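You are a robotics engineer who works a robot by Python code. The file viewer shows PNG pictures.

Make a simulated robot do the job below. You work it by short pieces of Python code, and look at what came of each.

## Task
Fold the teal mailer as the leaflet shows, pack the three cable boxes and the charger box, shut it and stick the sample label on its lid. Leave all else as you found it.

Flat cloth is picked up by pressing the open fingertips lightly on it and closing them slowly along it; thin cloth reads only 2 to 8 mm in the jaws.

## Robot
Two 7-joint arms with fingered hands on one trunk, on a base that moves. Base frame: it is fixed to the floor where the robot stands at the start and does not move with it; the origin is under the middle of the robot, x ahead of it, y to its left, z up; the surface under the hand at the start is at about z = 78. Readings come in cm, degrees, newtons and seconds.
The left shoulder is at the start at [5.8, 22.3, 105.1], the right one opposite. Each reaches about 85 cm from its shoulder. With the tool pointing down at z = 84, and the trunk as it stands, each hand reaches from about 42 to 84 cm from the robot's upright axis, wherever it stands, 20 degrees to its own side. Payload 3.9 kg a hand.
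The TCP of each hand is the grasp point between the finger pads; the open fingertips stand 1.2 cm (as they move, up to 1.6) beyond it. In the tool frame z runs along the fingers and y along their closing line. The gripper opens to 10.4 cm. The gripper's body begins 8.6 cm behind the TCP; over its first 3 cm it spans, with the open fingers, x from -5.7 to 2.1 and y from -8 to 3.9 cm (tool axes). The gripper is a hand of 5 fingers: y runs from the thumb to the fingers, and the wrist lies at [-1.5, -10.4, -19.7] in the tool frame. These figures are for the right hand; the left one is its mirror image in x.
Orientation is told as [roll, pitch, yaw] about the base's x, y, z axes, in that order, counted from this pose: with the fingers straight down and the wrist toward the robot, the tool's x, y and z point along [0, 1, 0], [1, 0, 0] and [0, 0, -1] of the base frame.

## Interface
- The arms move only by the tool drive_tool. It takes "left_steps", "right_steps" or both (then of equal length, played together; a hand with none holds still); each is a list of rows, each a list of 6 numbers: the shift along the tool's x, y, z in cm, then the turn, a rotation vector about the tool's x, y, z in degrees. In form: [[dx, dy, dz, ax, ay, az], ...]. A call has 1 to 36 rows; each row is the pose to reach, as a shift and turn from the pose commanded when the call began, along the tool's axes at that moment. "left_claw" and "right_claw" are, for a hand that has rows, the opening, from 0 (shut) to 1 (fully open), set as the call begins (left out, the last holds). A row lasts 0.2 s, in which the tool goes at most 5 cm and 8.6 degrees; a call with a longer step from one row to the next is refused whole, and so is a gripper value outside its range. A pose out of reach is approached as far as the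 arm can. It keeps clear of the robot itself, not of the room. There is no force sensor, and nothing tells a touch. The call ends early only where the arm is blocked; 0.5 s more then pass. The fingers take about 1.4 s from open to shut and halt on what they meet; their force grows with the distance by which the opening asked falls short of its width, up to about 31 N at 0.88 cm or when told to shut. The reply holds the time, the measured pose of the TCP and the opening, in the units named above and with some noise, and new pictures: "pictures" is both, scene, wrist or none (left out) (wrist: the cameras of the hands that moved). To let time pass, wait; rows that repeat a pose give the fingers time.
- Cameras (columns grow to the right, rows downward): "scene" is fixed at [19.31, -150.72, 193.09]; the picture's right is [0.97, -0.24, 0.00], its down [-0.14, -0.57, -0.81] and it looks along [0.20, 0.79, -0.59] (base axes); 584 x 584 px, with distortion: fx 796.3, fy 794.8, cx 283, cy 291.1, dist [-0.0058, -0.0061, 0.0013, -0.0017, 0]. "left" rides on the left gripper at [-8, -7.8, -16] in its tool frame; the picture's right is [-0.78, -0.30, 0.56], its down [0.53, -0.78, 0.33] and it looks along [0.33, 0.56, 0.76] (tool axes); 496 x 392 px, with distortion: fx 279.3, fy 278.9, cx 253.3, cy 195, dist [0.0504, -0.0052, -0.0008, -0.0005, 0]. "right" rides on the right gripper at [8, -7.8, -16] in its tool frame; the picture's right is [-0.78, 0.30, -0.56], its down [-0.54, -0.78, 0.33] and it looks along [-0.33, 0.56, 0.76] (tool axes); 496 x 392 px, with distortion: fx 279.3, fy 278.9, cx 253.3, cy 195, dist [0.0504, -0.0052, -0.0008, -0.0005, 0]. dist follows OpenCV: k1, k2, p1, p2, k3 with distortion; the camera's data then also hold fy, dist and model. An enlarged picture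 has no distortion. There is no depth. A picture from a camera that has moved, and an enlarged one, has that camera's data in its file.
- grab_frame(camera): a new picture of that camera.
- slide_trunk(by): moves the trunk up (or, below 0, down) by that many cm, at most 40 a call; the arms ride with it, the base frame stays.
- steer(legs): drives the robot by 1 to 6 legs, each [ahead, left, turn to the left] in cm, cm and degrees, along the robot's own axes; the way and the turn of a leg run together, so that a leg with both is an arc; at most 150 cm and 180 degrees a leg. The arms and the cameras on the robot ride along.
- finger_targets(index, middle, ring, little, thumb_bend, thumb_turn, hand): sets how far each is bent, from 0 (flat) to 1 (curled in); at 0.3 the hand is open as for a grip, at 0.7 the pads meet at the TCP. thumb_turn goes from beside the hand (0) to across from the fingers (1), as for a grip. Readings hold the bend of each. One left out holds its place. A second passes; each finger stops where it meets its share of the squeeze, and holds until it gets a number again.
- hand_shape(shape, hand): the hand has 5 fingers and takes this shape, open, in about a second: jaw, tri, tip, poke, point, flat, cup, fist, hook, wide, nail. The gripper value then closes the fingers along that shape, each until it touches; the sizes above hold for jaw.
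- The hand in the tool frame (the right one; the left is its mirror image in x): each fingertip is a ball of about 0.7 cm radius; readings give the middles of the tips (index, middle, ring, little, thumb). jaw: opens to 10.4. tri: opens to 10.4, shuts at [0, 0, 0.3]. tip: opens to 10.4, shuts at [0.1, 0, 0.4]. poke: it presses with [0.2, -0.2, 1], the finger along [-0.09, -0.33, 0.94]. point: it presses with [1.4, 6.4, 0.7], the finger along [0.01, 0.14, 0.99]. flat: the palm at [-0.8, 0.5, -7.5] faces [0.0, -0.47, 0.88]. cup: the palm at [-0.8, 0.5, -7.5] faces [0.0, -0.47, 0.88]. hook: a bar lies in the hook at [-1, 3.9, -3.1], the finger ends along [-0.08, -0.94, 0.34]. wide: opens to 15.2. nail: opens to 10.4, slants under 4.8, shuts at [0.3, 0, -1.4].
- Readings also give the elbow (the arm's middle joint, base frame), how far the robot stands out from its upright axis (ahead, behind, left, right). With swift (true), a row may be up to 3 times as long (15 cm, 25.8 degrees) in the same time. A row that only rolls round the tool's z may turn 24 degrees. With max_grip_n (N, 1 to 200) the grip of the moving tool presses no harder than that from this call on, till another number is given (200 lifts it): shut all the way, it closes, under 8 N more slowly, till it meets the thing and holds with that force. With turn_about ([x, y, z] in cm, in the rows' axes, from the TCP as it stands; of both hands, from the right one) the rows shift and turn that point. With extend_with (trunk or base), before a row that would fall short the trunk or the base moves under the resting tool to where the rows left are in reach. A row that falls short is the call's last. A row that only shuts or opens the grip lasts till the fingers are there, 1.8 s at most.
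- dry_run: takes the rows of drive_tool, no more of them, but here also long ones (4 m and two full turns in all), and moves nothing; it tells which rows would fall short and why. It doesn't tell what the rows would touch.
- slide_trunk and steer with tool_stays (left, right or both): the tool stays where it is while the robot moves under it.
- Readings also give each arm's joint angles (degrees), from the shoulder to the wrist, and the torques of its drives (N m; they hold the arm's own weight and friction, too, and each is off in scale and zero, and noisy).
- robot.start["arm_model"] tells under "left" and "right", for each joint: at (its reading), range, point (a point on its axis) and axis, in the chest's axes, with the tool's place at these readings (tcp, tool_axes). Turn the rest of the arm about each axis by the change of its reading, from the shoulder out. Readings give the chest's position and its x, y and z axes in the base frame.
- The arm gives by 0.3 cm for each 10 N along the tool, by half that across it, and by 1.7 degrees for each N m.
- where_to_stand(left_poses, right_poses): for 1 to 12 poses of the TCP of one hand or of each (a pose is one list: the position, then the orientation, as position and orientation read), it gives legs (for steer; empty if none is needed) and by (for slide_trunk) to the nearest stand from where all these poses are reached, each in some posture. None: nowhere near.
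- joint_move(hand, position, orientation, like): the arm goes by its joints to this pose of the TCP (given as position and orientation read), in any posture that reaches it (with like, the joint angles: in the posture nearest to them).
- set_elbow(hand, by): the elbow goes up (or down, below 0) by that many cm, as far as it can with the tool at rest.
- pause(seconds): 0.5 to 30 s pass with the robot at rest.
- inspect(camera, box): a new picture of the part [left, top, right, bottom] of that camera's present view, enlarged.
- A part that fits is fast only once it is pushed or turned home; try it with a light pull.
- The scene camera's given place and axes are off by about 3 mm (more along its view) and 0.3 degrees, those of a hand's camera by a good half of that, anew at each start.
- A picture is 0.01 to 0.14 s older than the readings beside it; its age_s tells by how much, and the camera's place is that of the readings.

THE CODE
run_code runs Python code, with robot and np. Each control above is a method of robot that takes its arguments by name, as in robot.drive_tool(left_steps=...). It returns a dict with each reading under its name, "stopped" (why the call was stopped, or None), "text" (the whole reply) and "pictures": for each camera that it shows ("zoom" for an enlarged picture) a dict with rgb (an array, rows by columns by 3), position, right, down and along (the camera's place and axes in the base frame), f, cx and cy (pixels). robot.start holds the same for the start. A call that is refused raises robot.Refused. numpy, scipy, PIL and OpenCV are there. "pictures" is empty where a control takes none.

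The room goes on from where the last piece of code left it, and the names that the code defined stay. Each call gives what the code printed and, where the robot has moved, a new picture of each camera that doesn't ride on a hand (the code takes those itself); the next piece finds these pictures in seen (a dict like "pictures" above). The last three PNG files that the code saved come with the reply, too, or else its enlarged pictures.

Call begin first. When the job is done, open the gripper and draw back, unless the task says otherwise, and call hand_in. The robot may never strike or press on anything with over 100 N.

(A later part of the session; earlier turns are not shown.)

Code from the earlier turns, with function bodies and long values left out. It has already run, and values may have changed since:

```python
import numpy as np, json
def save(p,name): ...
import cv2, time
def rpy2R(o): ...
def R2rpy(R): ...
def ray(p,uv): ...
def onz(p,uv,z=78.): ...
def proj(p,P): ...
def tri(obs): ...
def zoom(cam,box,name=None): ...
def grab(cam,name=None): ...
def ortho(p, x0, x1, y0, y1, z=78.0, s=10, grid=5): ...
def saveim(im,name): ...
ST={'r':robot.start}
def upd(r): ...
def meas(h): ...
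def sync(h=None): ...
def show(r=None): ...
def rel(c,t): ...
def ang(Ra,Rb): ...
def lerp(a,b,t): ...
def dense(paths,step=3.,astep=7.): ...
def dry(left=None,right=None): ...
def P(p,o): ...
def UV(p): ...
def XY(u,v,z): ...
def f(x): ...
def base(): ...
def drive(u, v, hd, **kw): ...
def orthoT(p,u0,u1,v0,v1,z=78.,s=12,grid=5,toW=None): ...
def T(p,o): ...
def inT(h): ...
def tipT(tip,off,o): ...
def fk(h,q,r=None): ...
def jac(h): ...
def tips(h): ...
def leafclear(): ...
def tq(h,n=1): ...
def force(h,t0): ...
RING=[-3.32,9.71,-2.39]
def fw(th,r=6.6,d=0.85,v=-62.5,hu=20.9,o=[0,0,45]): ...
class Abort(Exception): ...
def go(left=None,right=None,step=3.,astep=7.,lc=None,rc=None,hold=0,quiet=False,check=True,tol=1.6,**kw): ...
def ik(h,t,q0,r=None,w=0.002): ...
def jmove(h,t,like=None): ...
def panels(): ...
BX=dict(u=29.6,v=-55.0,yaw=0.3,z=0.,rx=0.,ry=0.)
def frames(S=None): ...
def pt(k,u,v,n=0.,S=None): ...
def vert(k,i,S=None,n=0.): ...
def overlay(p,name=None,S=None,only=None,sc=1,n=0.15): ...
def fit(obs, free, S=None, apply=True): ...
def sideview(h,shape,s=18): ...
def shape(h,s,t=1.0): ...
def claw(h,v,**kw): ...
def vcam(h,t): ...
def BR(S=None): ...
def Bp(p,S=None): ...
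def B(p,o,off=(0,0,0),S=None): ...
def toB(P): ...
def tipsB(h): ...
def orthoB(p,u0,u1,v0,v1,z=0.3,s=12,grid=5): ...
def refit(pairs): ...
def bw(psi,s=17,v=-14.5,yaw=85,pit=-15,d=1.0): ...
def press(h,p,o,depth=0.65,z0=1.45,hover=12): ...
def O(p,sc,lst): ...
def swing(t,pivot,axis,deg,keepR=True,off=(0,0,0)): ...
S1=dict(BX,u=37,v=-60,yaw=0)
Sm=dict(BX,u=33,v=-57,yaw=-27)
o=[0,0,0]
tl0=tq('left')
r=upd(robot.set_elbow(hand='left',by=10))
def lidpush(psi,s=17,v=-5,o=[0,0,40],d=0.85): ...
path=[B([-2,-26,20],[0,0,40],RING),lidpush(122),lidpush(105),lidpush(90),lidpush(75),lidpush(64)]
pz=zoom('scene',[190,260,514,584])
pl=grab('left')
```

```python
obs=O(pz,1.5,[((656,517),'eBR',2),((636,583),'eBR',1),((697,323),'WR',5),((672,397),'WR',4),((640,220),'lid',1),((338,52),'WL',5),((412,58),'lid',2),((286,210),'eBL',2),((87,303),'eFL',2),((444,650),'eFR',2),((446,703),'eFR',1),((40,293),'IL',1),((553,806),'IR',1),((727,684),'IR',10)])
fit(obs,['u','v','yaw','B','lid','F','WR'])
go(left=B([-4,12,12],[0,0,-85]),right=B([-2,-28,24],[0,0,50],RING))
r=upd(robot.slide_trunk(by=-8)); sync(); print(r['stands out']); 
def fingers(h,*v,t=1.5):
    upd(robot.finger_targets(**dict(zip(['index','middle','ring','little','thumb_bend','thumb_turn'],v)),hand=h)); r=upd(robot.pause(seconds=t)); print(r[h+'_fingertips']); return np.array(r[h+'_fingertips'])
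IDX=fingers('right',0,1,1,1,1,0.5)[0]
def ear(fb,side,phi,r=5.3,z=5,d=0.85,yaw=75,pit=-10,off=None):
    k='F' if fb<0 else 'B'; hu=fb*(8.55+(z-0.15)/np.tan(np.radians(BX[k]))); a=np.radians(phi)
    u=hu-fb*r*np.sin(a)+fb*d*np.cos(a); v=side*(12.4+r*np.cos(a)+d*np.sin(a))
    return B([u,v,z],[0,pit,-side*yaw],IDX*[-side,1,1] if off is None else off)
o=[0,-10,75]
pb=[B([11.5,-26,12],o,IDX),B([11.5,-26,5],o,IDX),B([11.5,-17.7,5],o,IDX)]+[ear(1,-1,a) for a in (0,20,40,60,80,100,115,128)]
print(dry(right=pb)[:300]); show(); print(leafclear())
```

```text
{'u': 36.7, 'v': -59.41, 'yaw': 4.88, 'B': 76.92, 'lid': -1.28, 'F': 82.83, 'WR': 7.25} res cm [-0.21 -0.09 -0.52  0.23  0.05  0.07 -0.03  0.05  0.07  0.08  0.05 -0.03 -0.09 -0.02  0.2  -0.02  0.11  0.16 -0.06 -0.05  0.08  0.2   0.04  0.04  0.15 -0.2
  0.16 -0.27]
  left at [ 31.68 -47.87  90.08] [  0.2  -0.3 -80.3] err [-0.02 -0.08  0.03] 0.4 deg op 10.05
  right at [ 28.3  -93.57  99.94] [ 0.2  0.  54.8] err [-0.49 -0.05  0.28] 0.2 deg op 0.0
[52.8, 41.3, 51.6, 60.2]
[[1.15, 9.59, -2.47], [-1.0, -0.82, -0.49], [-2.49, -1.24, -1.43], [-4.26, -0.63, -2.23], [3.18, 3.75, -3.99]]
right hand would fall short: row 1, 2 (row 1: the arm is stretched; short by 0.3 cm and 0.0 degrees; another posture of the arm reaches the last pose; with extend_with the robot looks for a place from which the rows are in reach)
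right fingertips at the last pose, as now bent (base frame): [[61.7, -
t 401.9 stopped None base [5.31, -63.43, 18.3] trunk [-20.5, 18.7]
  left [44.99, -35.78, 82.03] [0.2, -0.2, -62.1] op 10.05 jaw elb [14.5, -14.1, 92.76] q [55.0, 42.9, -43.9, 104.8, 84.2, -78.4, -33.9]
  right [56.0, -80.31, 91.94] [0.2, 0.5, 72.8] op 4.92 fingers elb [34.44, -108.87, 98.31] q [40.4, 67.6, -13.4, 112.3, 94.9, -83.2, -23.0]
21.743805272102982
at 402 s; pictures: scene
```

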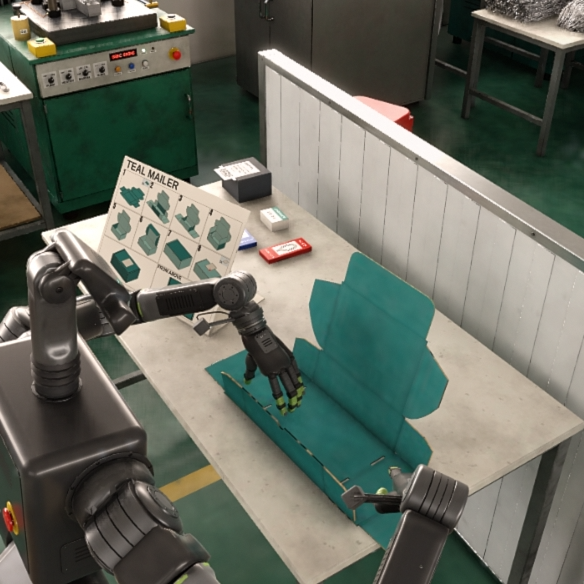

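```python
go(left=B([-4,12,13],[0,0,-85]),right=B([-2,-30,20],[0,0,60],RING))
shape('right','point'); IDX=fingers('right',0,1,1,1,1,0.5)[0]
drive(-13,-63,26,tool_stays='both'); sync(); show(); print(leafclear())
o=[0,-10,75]
pb=[B([12.3,-25,12],o,IDX),B([12.3,-25,5],o,IDX),B([12.3,-17.7,5],o,IDX)]+[ear(1,-1,a) for a in (0,20,40,60,80,100,115,128)]
print(dry(right=pb)[:300])
print(dry(right=[B([12.5,-25,12],[0,-10,90],IDX),B([11.5,-10,6],[0,-10,92],IDX)])[:300])
```

```text
left at [ 31.84 -47.89  90.93] [ -0.1   0.3 -80.1] err [ 0.14 -0.1  -0.12] 0.3 deg op 10.05
  right at [ 30.29 -96.87  95.46] [ 0.  -0.2 65.1] err [ 0.15 -0.02 -0.2 ] 0.3 deg op 4.82
[[1.25, 9.6, -2.49], [-0.92, -0.7, -5.7], [-2.52, -0.97, -6.28], [-3.68, -0.99, -6.67], [2.16, 3.64, -3.5]]
base UV [-12.78 -62.76] 25.8 None [52.6, 41.3, 47.1, 60.9]
t 410.6 stopped None base [7.24, -63.64, 25.8] trunk [-20.4, 18.7]
  left [44.94, -35.75, 90.86] [-0.2, 0.3, -61.9] op 10.05 jaw elb [17.05, -15.4, 96.03] q [68.2, 33.5, -44.6, 101.7, 89.4, -89.2, -29.5]
  right [58.78, -82.82, 95.49] [0.0, -0.4, 83.1] op 4.74 fingers elb [37.52, -109.52, 101.03] q [13.7, 75.6, 18.9, 108.6, 107.4, -88.9, -36.0]
24.696791262133967
every row is in reach
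right fingertips at the last pose, as now bent (base frame): [[61.6, -52.1, 83.0], [65.3, -62.4, 84.5], [66.8, -62.6, 85.0], [68.0, -62.5, 85.4], [61.5, -58.3, 83.1]]
right hand would fall short: row 1, 2 (row 1: the arm is stretched; short by 1.6 cm and 2.0 degrees; another posture of the arm reaches the last pose; with extend_with the robot looks for a place from which the rows are in reach)
right fingertips at the last pose, as now bent (base frame): [[67.7, -
at 411 s; pictures: scene
```

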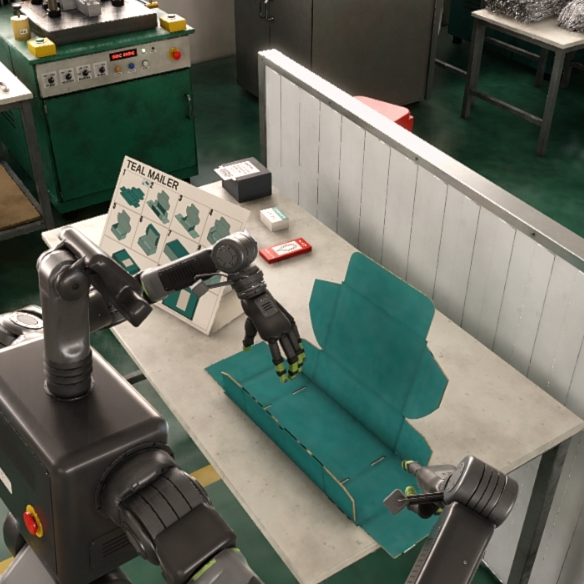

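```python
t0=press('left',[-2,6],[0,0,-85],depth=0.9,hover=12)
go(right=pb[:2]); go(right=pb[2],step=1.5); overlay(grab('right'),'a.png',sc=1.5)
go(right=[ear(1,-1,a) for a in (0,20,40,60)],step=0.8)
BX.update(eBR=60); overlay(zoom('scene',[280,340,504,564]),'b.png',sc=1.5); overlay(grab('right'),'c.png',sc=1.5);
```

```text
left press [-0.16  0.62 10.35] 
 [[-2.04  0.19  0.94]
 [-0.33  0.14  0.95]
 [ 1.37  0.36  1.2 ]
 [ 2.84  0.63  3.14]
 [-2.44 11.79  0.79]]
  right at [ 50.71 -92.28  79.02] [ -0.1 -10.2  79.8] err [-0.03  0.1   0.09] 0.2 deg op 4.74
  right at [ 50.05 -84.82  78.86] [  0.  -10.1  79.8] err [-0.06  0.28 -0.07] 0.1 deg op 4.74
  right at [ 43.32 -84.03  79.05] [  0.3 -10.7  78.1] err [ 0.14 -0.26  0.12] 1.9 deg op 4.68
at 423 s; pictures: scene, a.png, b.png, c.png
```

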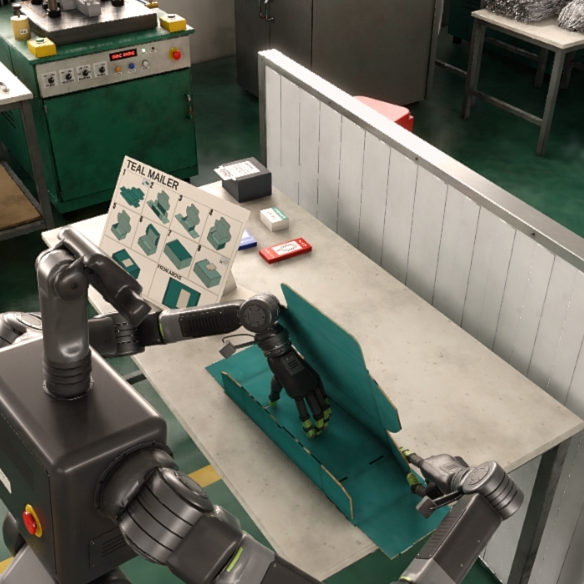

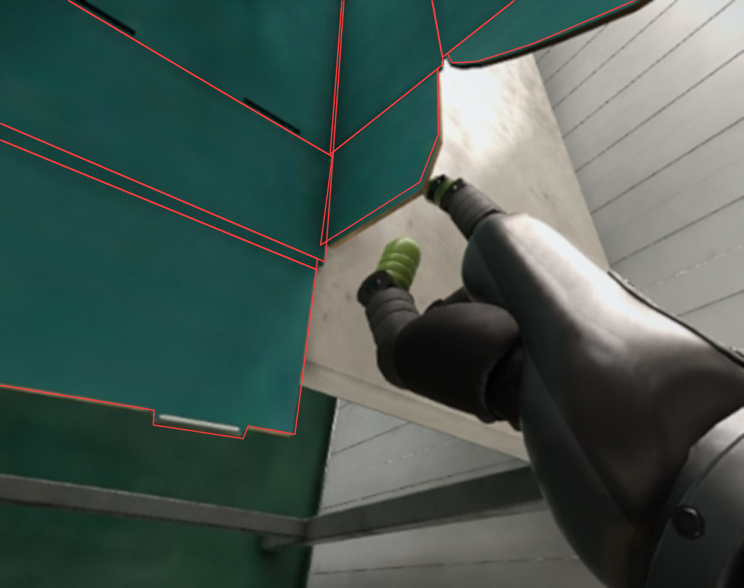

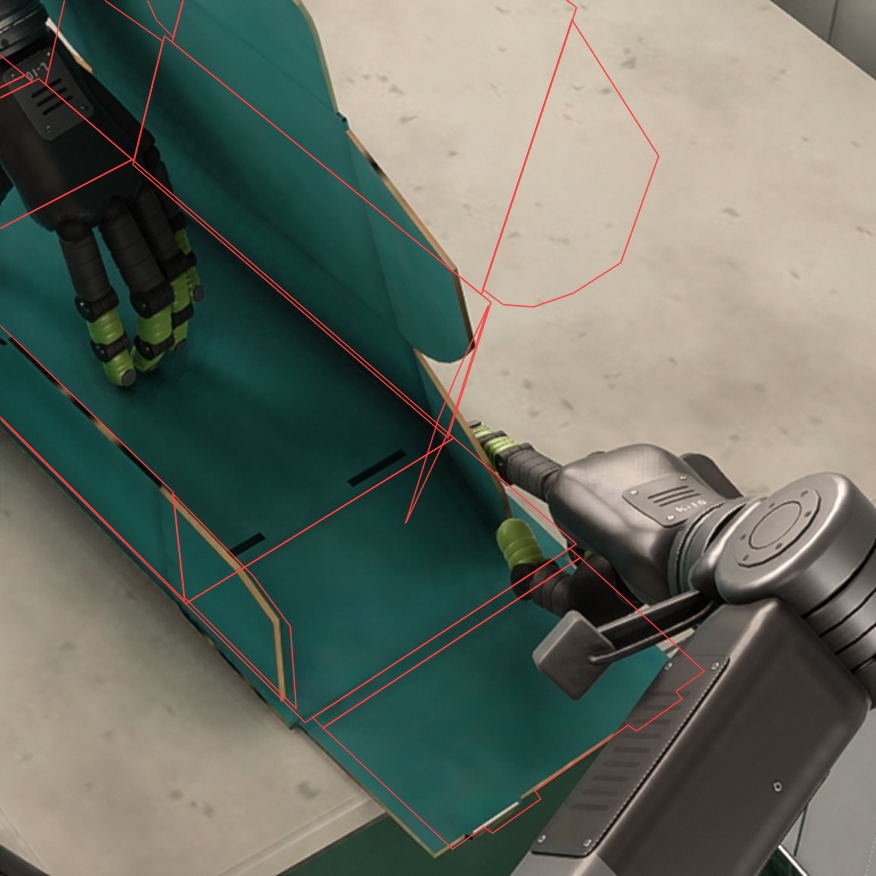

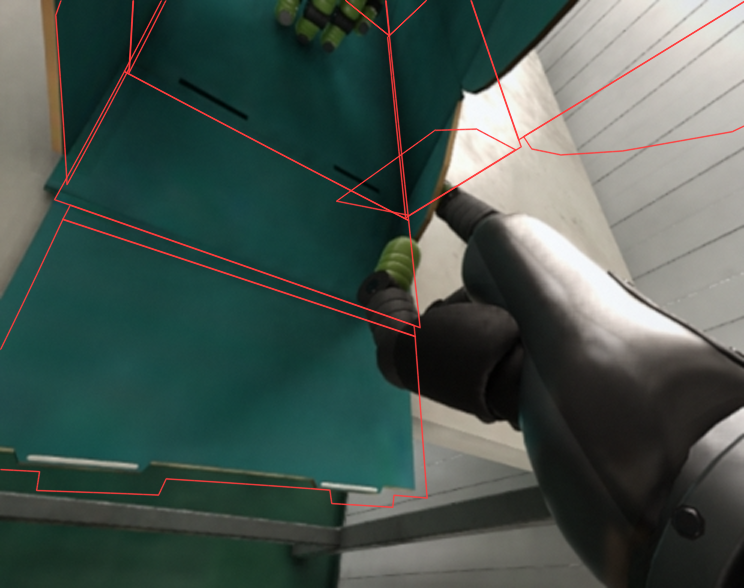

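```python
go(right=[ear(1,-1,a) for a in (40,20,0)]+[B([12.3,-17.7,5],o,IDX)],step=1.0); upd(robot.pause(seconds=1))
BX.update(eBR=10,B=100,lid=3); pz=zoom('scene',[190,260,514,584]); overlay(pz,'a.png',sc=1.5); pr=grab('right'); overlay(pr,'b.png',sc=1.5); pl=grab('left'); overlay(pl,'c.png',sc=1.5);
```

```text
right at [ 49.96 -84.9   78.94] [  0.2 -10.2  79.9] err [-0.15  0.2   0.01] 0.3 deg op 4.88
at 429 s; pictures: scene, a.png, b.png, c.png
```

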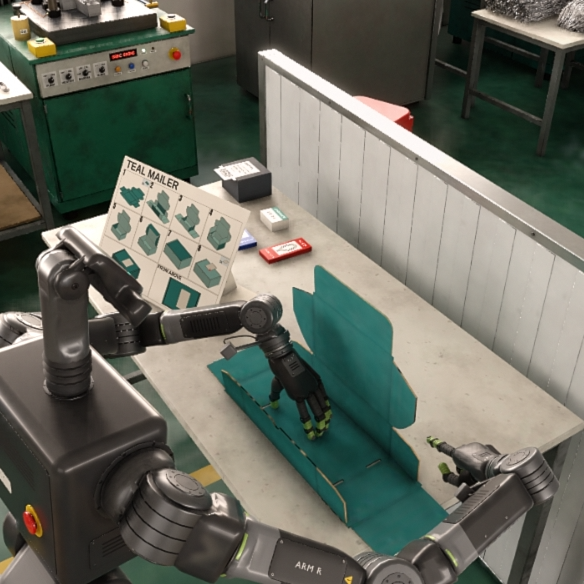

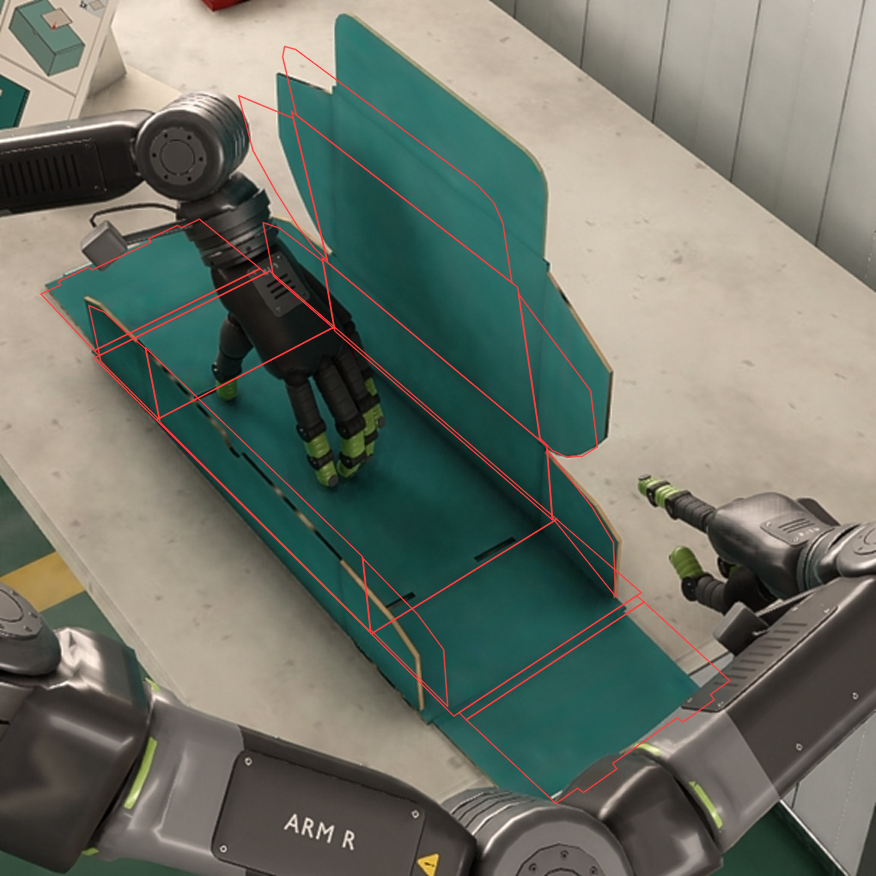

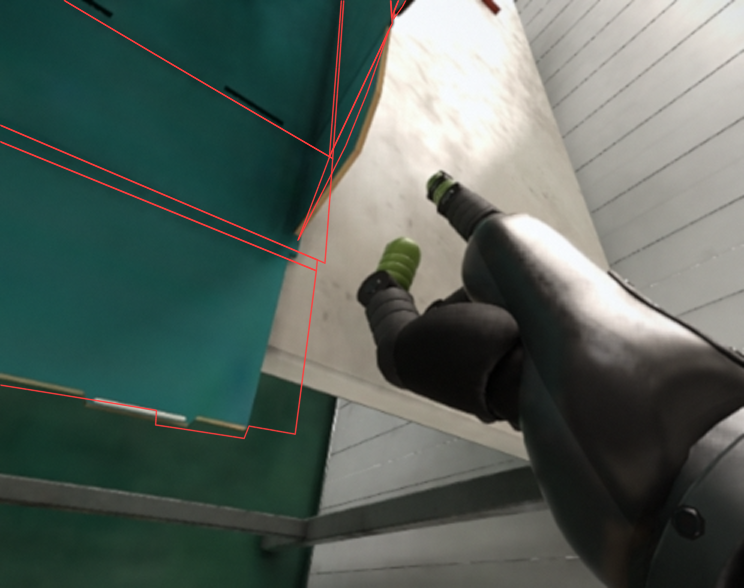

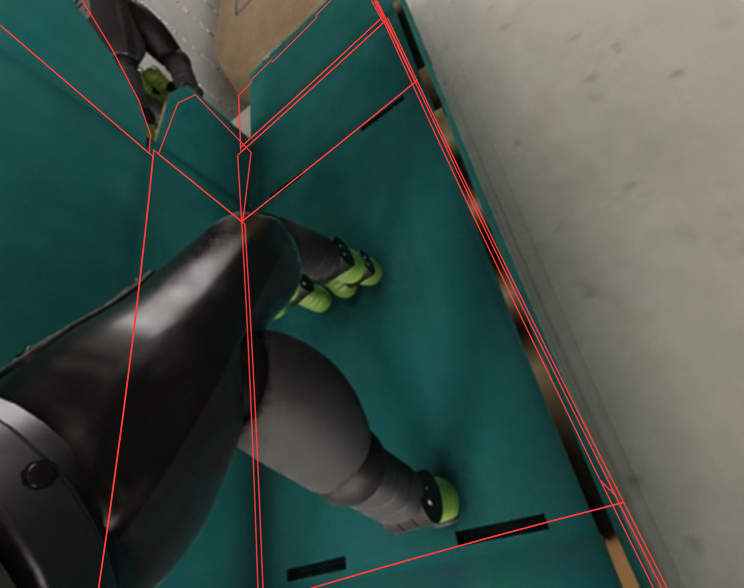

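```python
obs=O(pz,1.5,[((617,543),'eBR',2),((617,597),'eBR',1),((611,372),'WR',5),((608,438),'WR',4),((548,262),'lid',1),((278,73),'WL',5),((332,87),'lid',2),((86,298),'eFL',2),((418,656),'eFR',2),((421,708),'eFR',1),((46,286),'IL',1),((424,724),'SR',1)])+O(pr,1.5,[((246,430),'IR',10),((299,237),'eBR',1),((358,153),'eBR',2),((253,106),'floor',(4.48,-12.25))])+O(pl,1.5,[((316,569),'floor',(4.48,12.25)),((502,530),'floor',(-4.48,12.25)),((382,115),'floor',(-4.48,-12.25))])
fit(obs[:-4]+obs[-1:],['u','v','yaw','B','lid','F','WR','eBR'])
overlay(pl,'a.png',sc=1.5);overlay(pz,'b.png',sc=1.5);
```

```text
{'u': 36.09, 'v': -59.22, 'yaw': 2.12, 'B': 95.53, 'lid': -3.63, 'F': 82.18, 'WR': 5.78, 'eBR': -0.35} res cm [ 0.17 -0.28 -0.    0.03  0.11 -0.02 -0.14 -0.03  0.06  0.19 -0.11  0.12  0.12 -0.01  0.09  0.05 -0.13 -0.1   0.08  0.2  -0.04 -0.05  0.26 -0.21 -0.13 -0.09
 -0.13  0.14 -0.08 -0.23  0.13  0.12]
at 429 s; pictures: a.png, b.png
```

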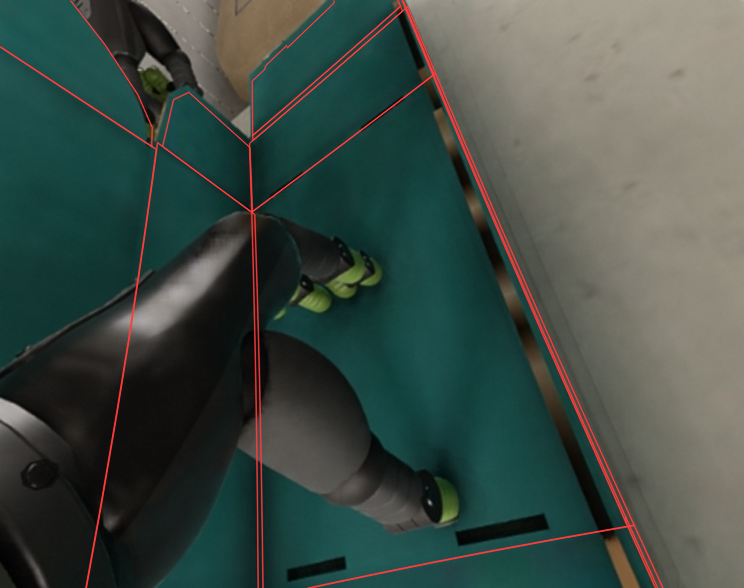

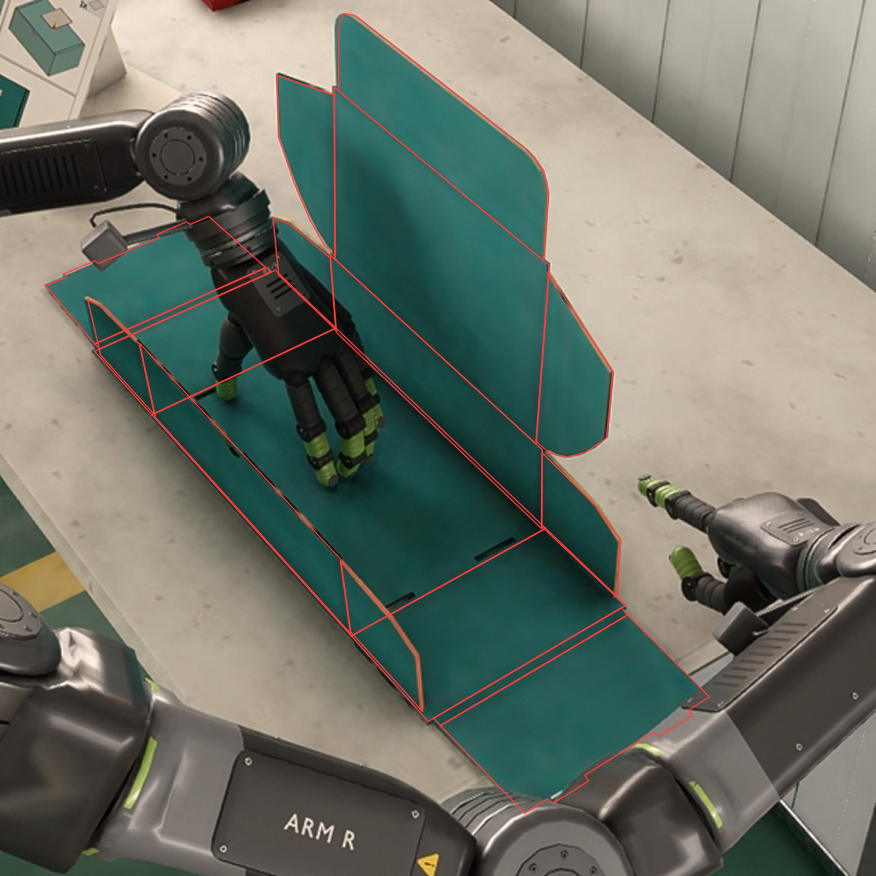

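```python
o2=[0,0,-90]
go(left=[B([-1.8,6,2.3],[0,0,-83]),B([0,3,2.3],o2)],step=1.5,lc=1)
go(left=B([3.1,3,2.3],o2),step=0.5); t0=tq('left')
go(left=B([3.1,3,0.55],o2),step=0.5); print(force('left',t0),tipsB('left'))
BX.update(B=87,lid=-3); pz=zoom('scene',[190,260,514,584]); overlay(pz,'a.png',sc=1.5); pr=grab('right'); overlay(pr,'b.png',sc=1.5); pl=grab('left'); overlay(pl,'c.png',sc=1.5);
```

```text
left at [ 36.15 -56.25  80.32] [ -0.3   0.  -88. ] err [ 0.16 -0.03 -0.03] 0.3 deg op 10.29
  left at [ 39.04 -56.13  80.49] [ -0.2  -0.1 -87.9] err [-0.03 -0.02  0.14] 0.2 deg op 10.29
  left at [ 39.24 -56.18  79.36] [  0.3  -1.1 -87.9] err [ 0.16 -0.07  0.76] 1.1 deg op 10.2
[-1.74  2.66 10.59] [[ 2.63 -2.8   1.13]
 [ 4.37 -3.07  1.05]
 [ 6.04 -2.93  1.39]
 [ 7.53 -2.79  3.32]
 [ 3.29  8.9   1.08]]
at 435 s; pictures: scene, a.png, b.png, c.png
```

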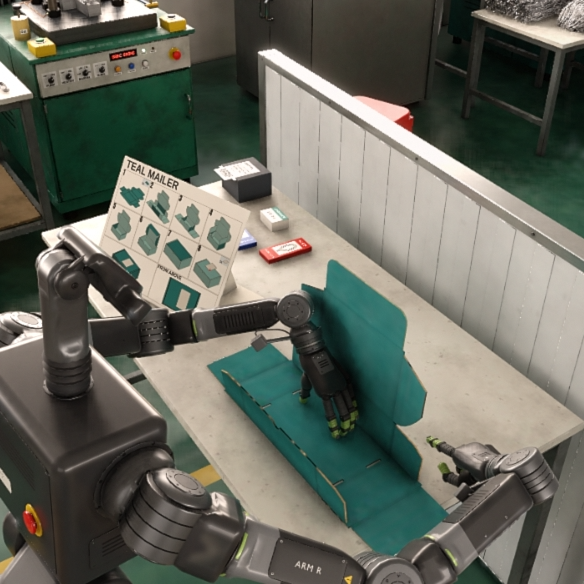

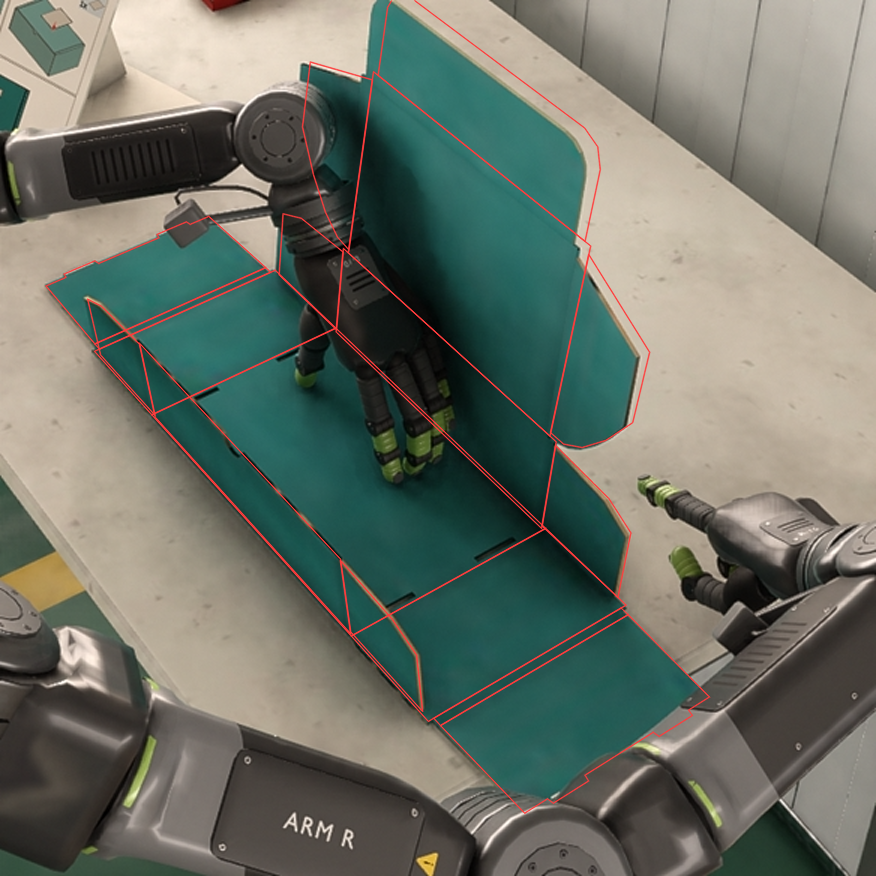

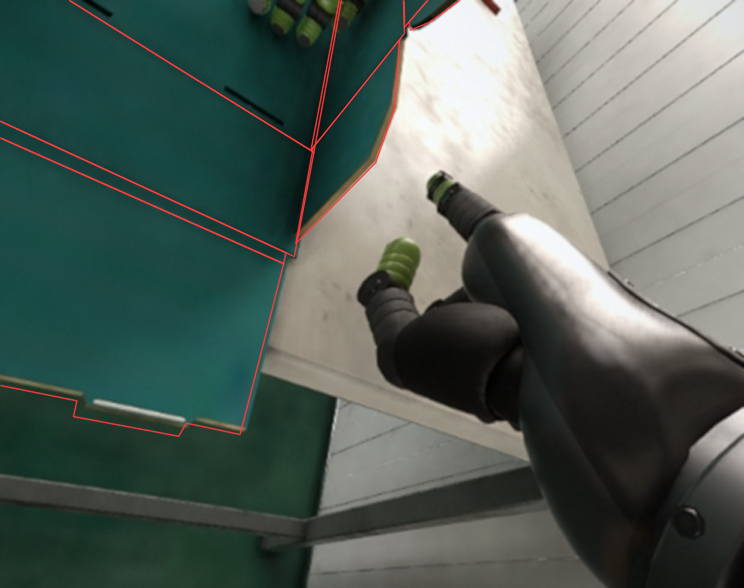

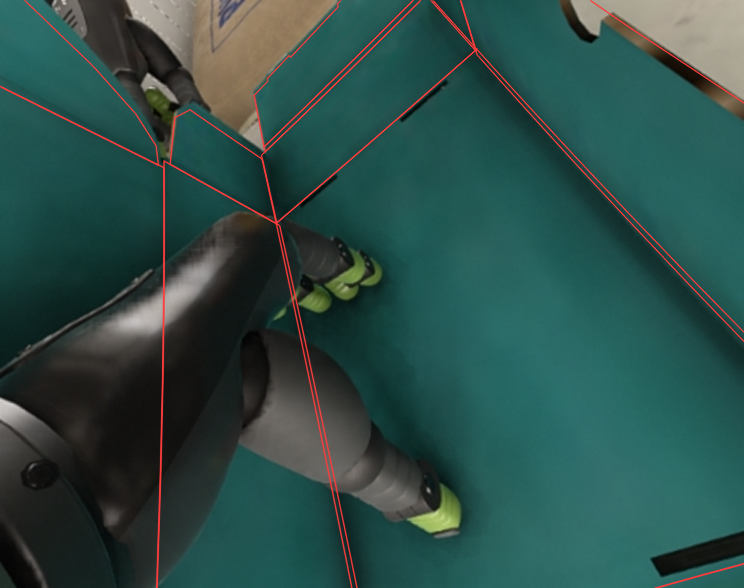

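```python
BX.update(B=88.5,lid=-2.5)
go(right=[B([11,-18,4.6],o,IDX)]+[ear(1,-1,a,r=5.8,z=4.6) for a in (0,15,30,45)],step=0.7)
BX.update(eBR=45); overlay(zoom('scene',[280,340,504,564]),'b.png',sc=1.5); overlay(grab('right'),'c.png',sc=1.5);
```

```text
right at [ 40.95 -85.21  78.47] [ -0.  -10.2  77. ] err [-0.14 -0.01 -0.06] 0.2 deg op 4.46
at 440 s; pictures: scene, b.png, c.png
```

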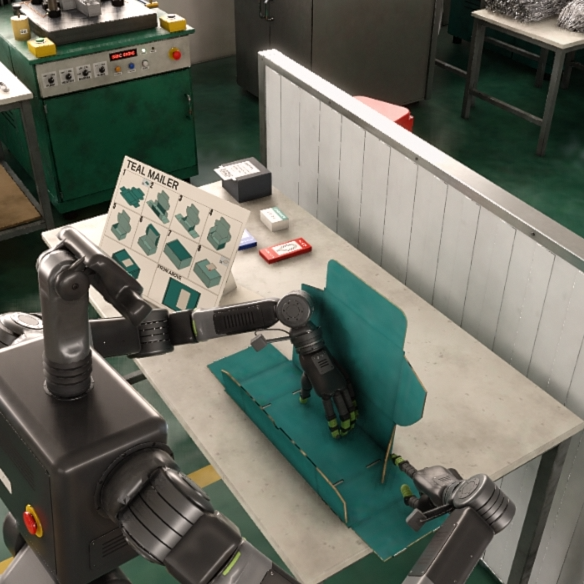

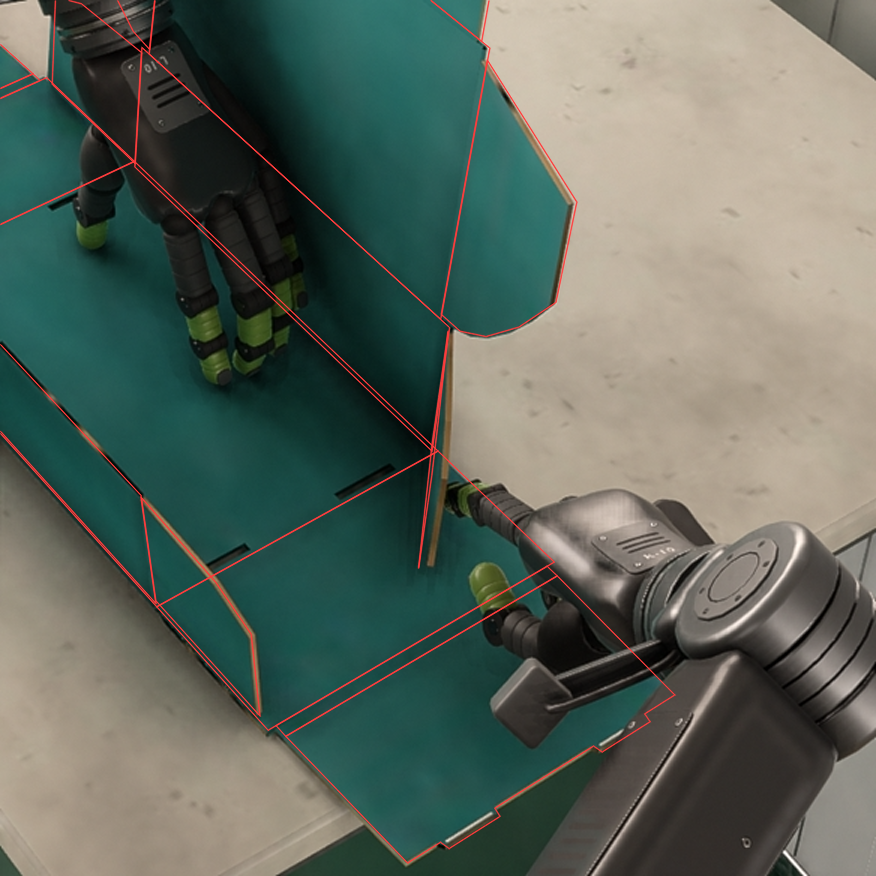

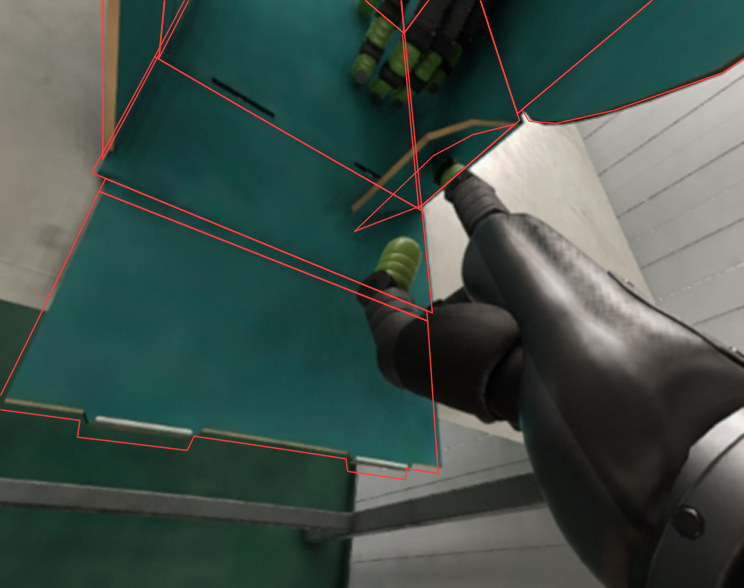

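```python
go(right=[ear(1,-1,a,r=5.6,z=4.6) for a in (60,75,90,105,115,122)],step=0.7)
BX.update(eBR=122); pz=zoom('scene',[280,340,504,564]); overlay(pz,'a.png',sc=1.5); pr=grab('right'); overlay(pr,'b.png',sc=1.5); S_=dict(BX); pz1,pr1=pz,pr
go(right=[ear(1,-1,a,r=5.6,z=4.6) for a in (105,85,65)]+[B([3,-20,5],o,IDX)],step=1.2)
BX.update(eBR=90); pr=grab('right'); overlay(pr,'c.png',sc=1.5);
```

```text
right at [ 39.14 -78.13  78.66] [  0.1 -10.2  77.1] err [0.   0.18 0.13] 0.2 deg op 4.25
  right at [ 38.95 -87.99  78.86] [ -0.  -10.1  77.1] err [-0.09  0.18 -0.07] 0.1 deg op 4.83
at 447 s; pictures: scene, a.png, b.png, c.png
```

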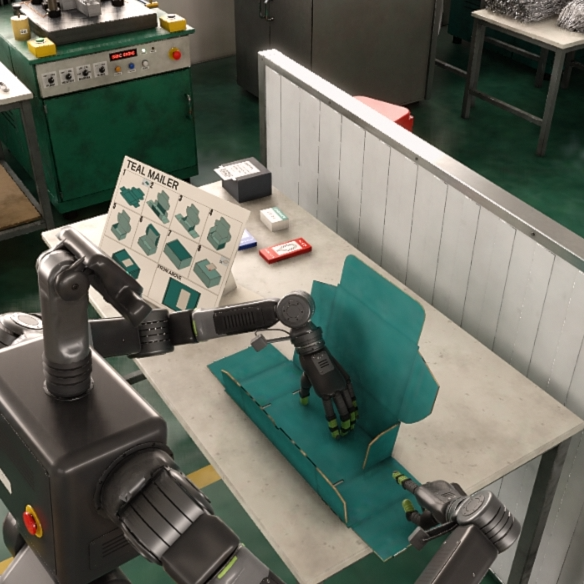

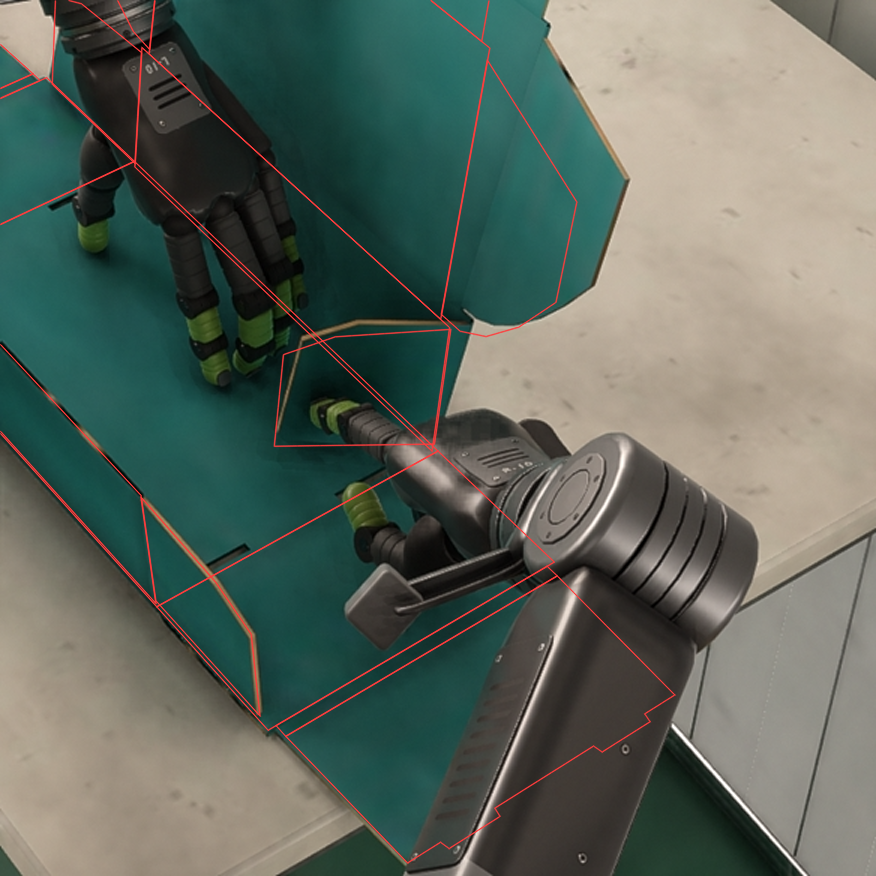

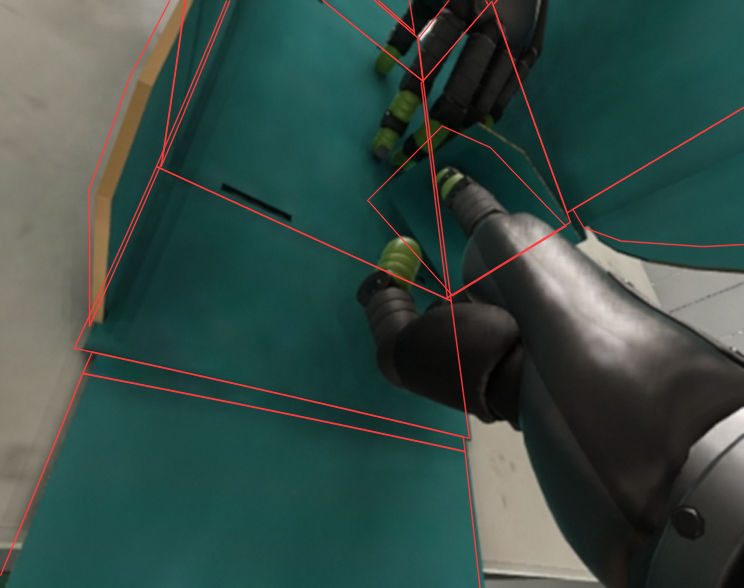

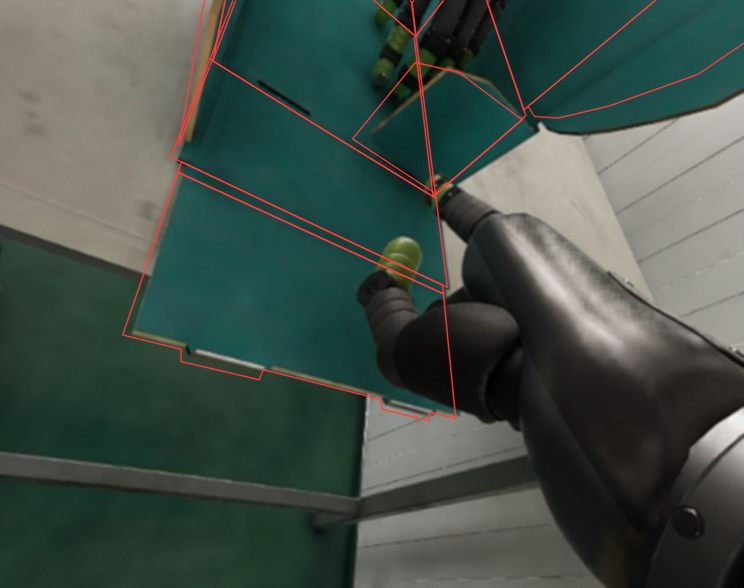

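```python
obs=O(pz1,1.5,[((302,338),'eBR',2),((356,320),'eBR',3),((470,323),'eBR',4),((629,180),'WR',5),((596,285),'WR',4)])
fit(obs,['B','lid','eBR'],apply=False)
pz=zoom('scene',[330,385,450,505]); overlay(pz,'a.png',sc=1.5)
prz=zoom('right',[130,0,400,210]); overlay(prz,'b.png',sc=1.8); saveim(cv2.resize(prz['rgb'],None,fx=1.8,fy=1.8,interpolation=cv2.INTER_CUBIC),'c.png')
```

```text
{'B': 79.87, 'lid': -2.3, 'eBR': 119.23} res cm [ 0.03 -0.05  0.01  0.05 -0.04 -0.11  0.01 -0.08 -0.11 -0.06]
at 449 s; pictures: a.png, b.png, c.png
```

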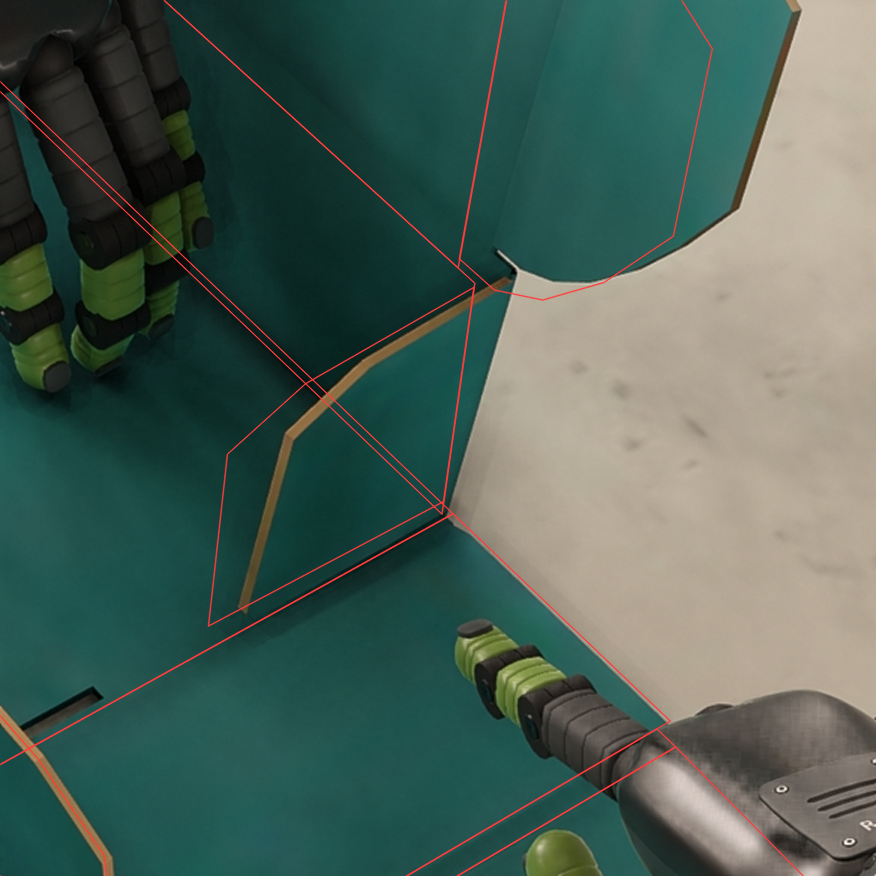

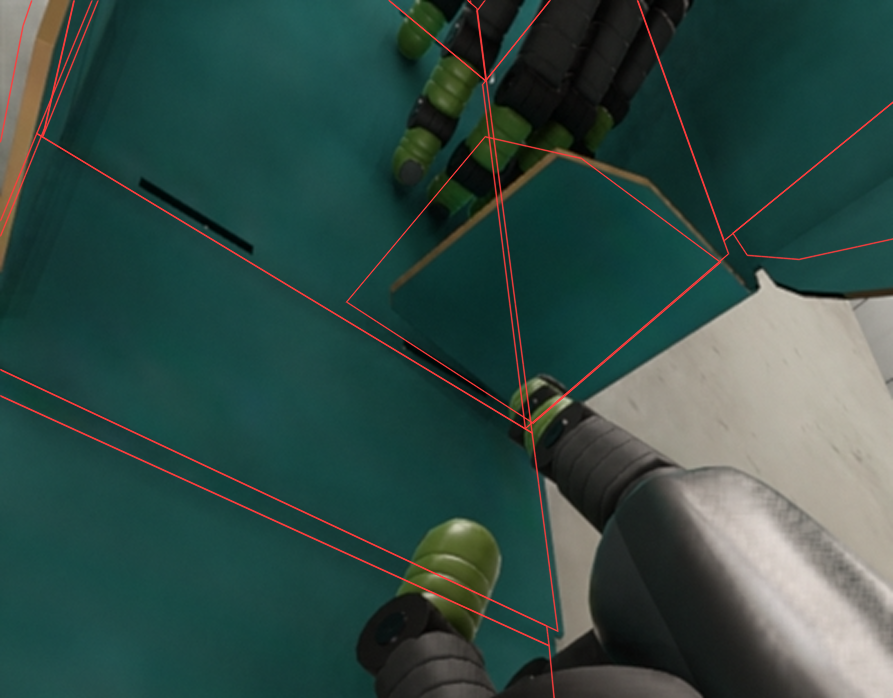

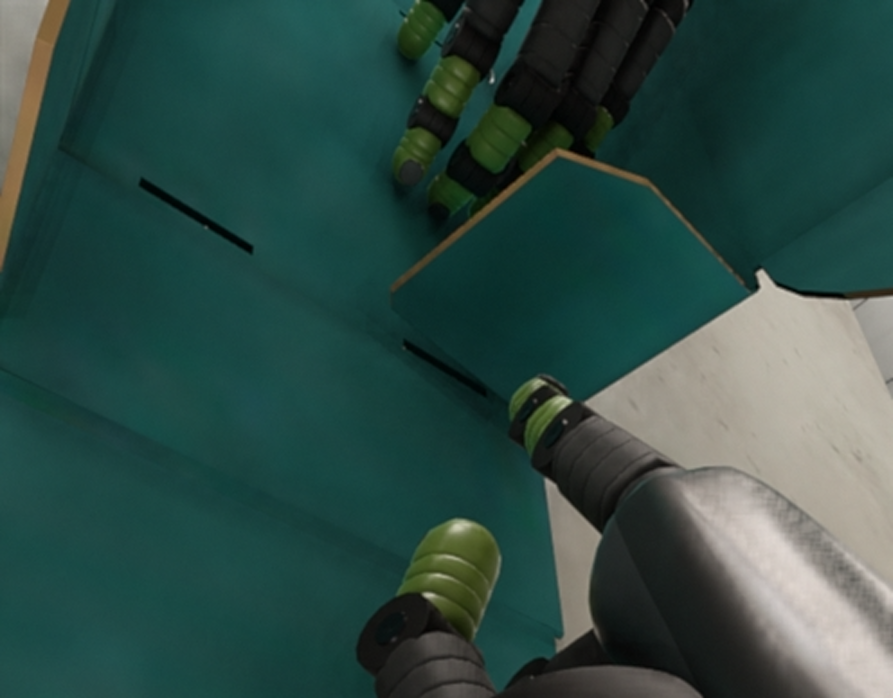

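```python
obs=O(pz,1.5,[((243,608),'eBR',1),((289,434),'eBR',2),((364,361),'eBR',3),((512,281),'eBR',4),((738,207),'WR',4)])+O(prz,1.8,[((391,290),'eBR',1),((558,151),'eBR',2),((650,183),'eBR',3),((754,289),'eBR',4)])
fit(obs,['B','lid','eBR'])
print(toB(onz(prz,np.array([197,216])/1.8,78.35)),toB(onz(pz,np.array([97,693])/1.5,78.35)))
```

```text
{'B': 78.59, 'lid': 2.2, 'eBR': 82.62} res cm [ 0.01  0.08  0.2  -0.29  0.15 -0.17  0.04 -0.3  -0.02 -0.04 -0.4   0.15  0.   -0.07 -0.17 -0.08 -0.32  0.02]
[ -4.15 -12.03   0.3 ] [ -2.89 -12.22   0.3 ]
at 449 s; pictures: none, as the robot has not moved
```

```python
plz=zoom('left',[90,0,350,205]); overlay(plz,'a.png',sc=1.8);
```

```text
at 451 s; pictures: a.png
```

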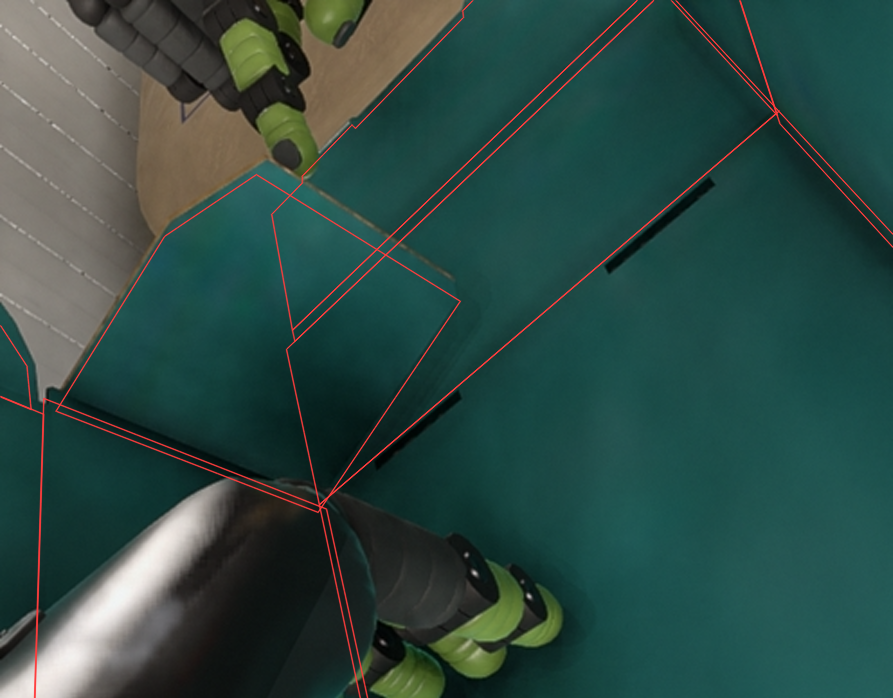

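```python
BX['eBR']=80
go(right=[ear(1,-1,a,r=5.8,z=4.6) for a in (70,90,110,122,131)],step=0.9)
go(right=[ear(1,-1,a,r=5.8,z=4.6) for a in (110,85,65)]+[B([3,-22,5],o,IDX)],step=1.2)
BX['eBR']=88; plz=zoom('left',[90,0,350,205]); overlay(plz,'a.png',sc=1.8)
go(right=[B([0,-28,10],o,IDX)])
go(left=[B([3.1,3,2.5],o2),B([1,3,3],o2)],step=1)
drive(-16.5,-61,18.3,tool_stays='both')
r=upd(robot.slide_trunk(by=6,tool_stays='both')); show(); print(r['stands out'])
def fwB(th,r=6.6,d=0.85,v=-7,o=[0,0,35]):
    a=np.radians(th)
    return B([-8.55-r*np.cos(a)-d*np.sin(a),v,0.15+r*np.sin(a)-d*np.cos(a)],o,IDX)
pf=[B([-14,-26,8],[0,-5,60],IDX),B([-13,-7,7],[0,0,35],IDX)]+[fwB(a) for a in (80,95,110,125,135)]
print(dry(right=pf)[:300])
```

```text
right at [ 40.15 -77.2   78.48] [  0.1 -10.1  77.1] err [-0.    0.15 -0.05] 0.1 deg op 4.71
  right at [ 38.99 -89.97  78.85] [ -0.  -10.1  77.1] err [-0.12  0.2  -0.08] 0.1 deg op 4.68
  right at [ 36.25 -96.05  83.86] [ -0.  -10.1  77.1] err [-0.08  0.22 -0.07] 0.1 deg op 4.68
  left at [ 36.95 -56.1   81.03] [  0.1   0.  -87.8] err [-0.03  0.09 -0.02] 0.1 deg op 10.08
base UV [-16.73 -61.29] 18.1 None [60.2, 41.2, 41.4, 54.6]
t 468.0 stopped None base [3.03, -63.46, 18.1] trunk [-26.4, 12.8]
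  left [52.62, -42.06, 81.04] [-0.1, -0.1, -69.8] op 10.08 jaw elb [20.84, -24.02, 97.86] q [59.3, 19.6, -52.9, 69.4, 80.8, -75.0, -53.8]
  right [64.39, -80.11, 83.72] [0.1, -10.1, 95.4] op 4.68 fingers elb [37.4, -98.95, 98.8] q [48.7, 44.2, -24.4, 60.1, 94.7, -89.6, -79.2]
[60.1, 38.7, 39.8, 54.4]
every row is in reach
right fingertips at the last pose, as now bent (base frame): [[50.7, -53.2, 83.3], [46.7, -62.9, 86.6], [47.7, -64.0, 87.2], [48.7, -64.7, 87.6], [46.5, -57.5, 84.4]]
at 468 s; pictures: scene, a.png
```

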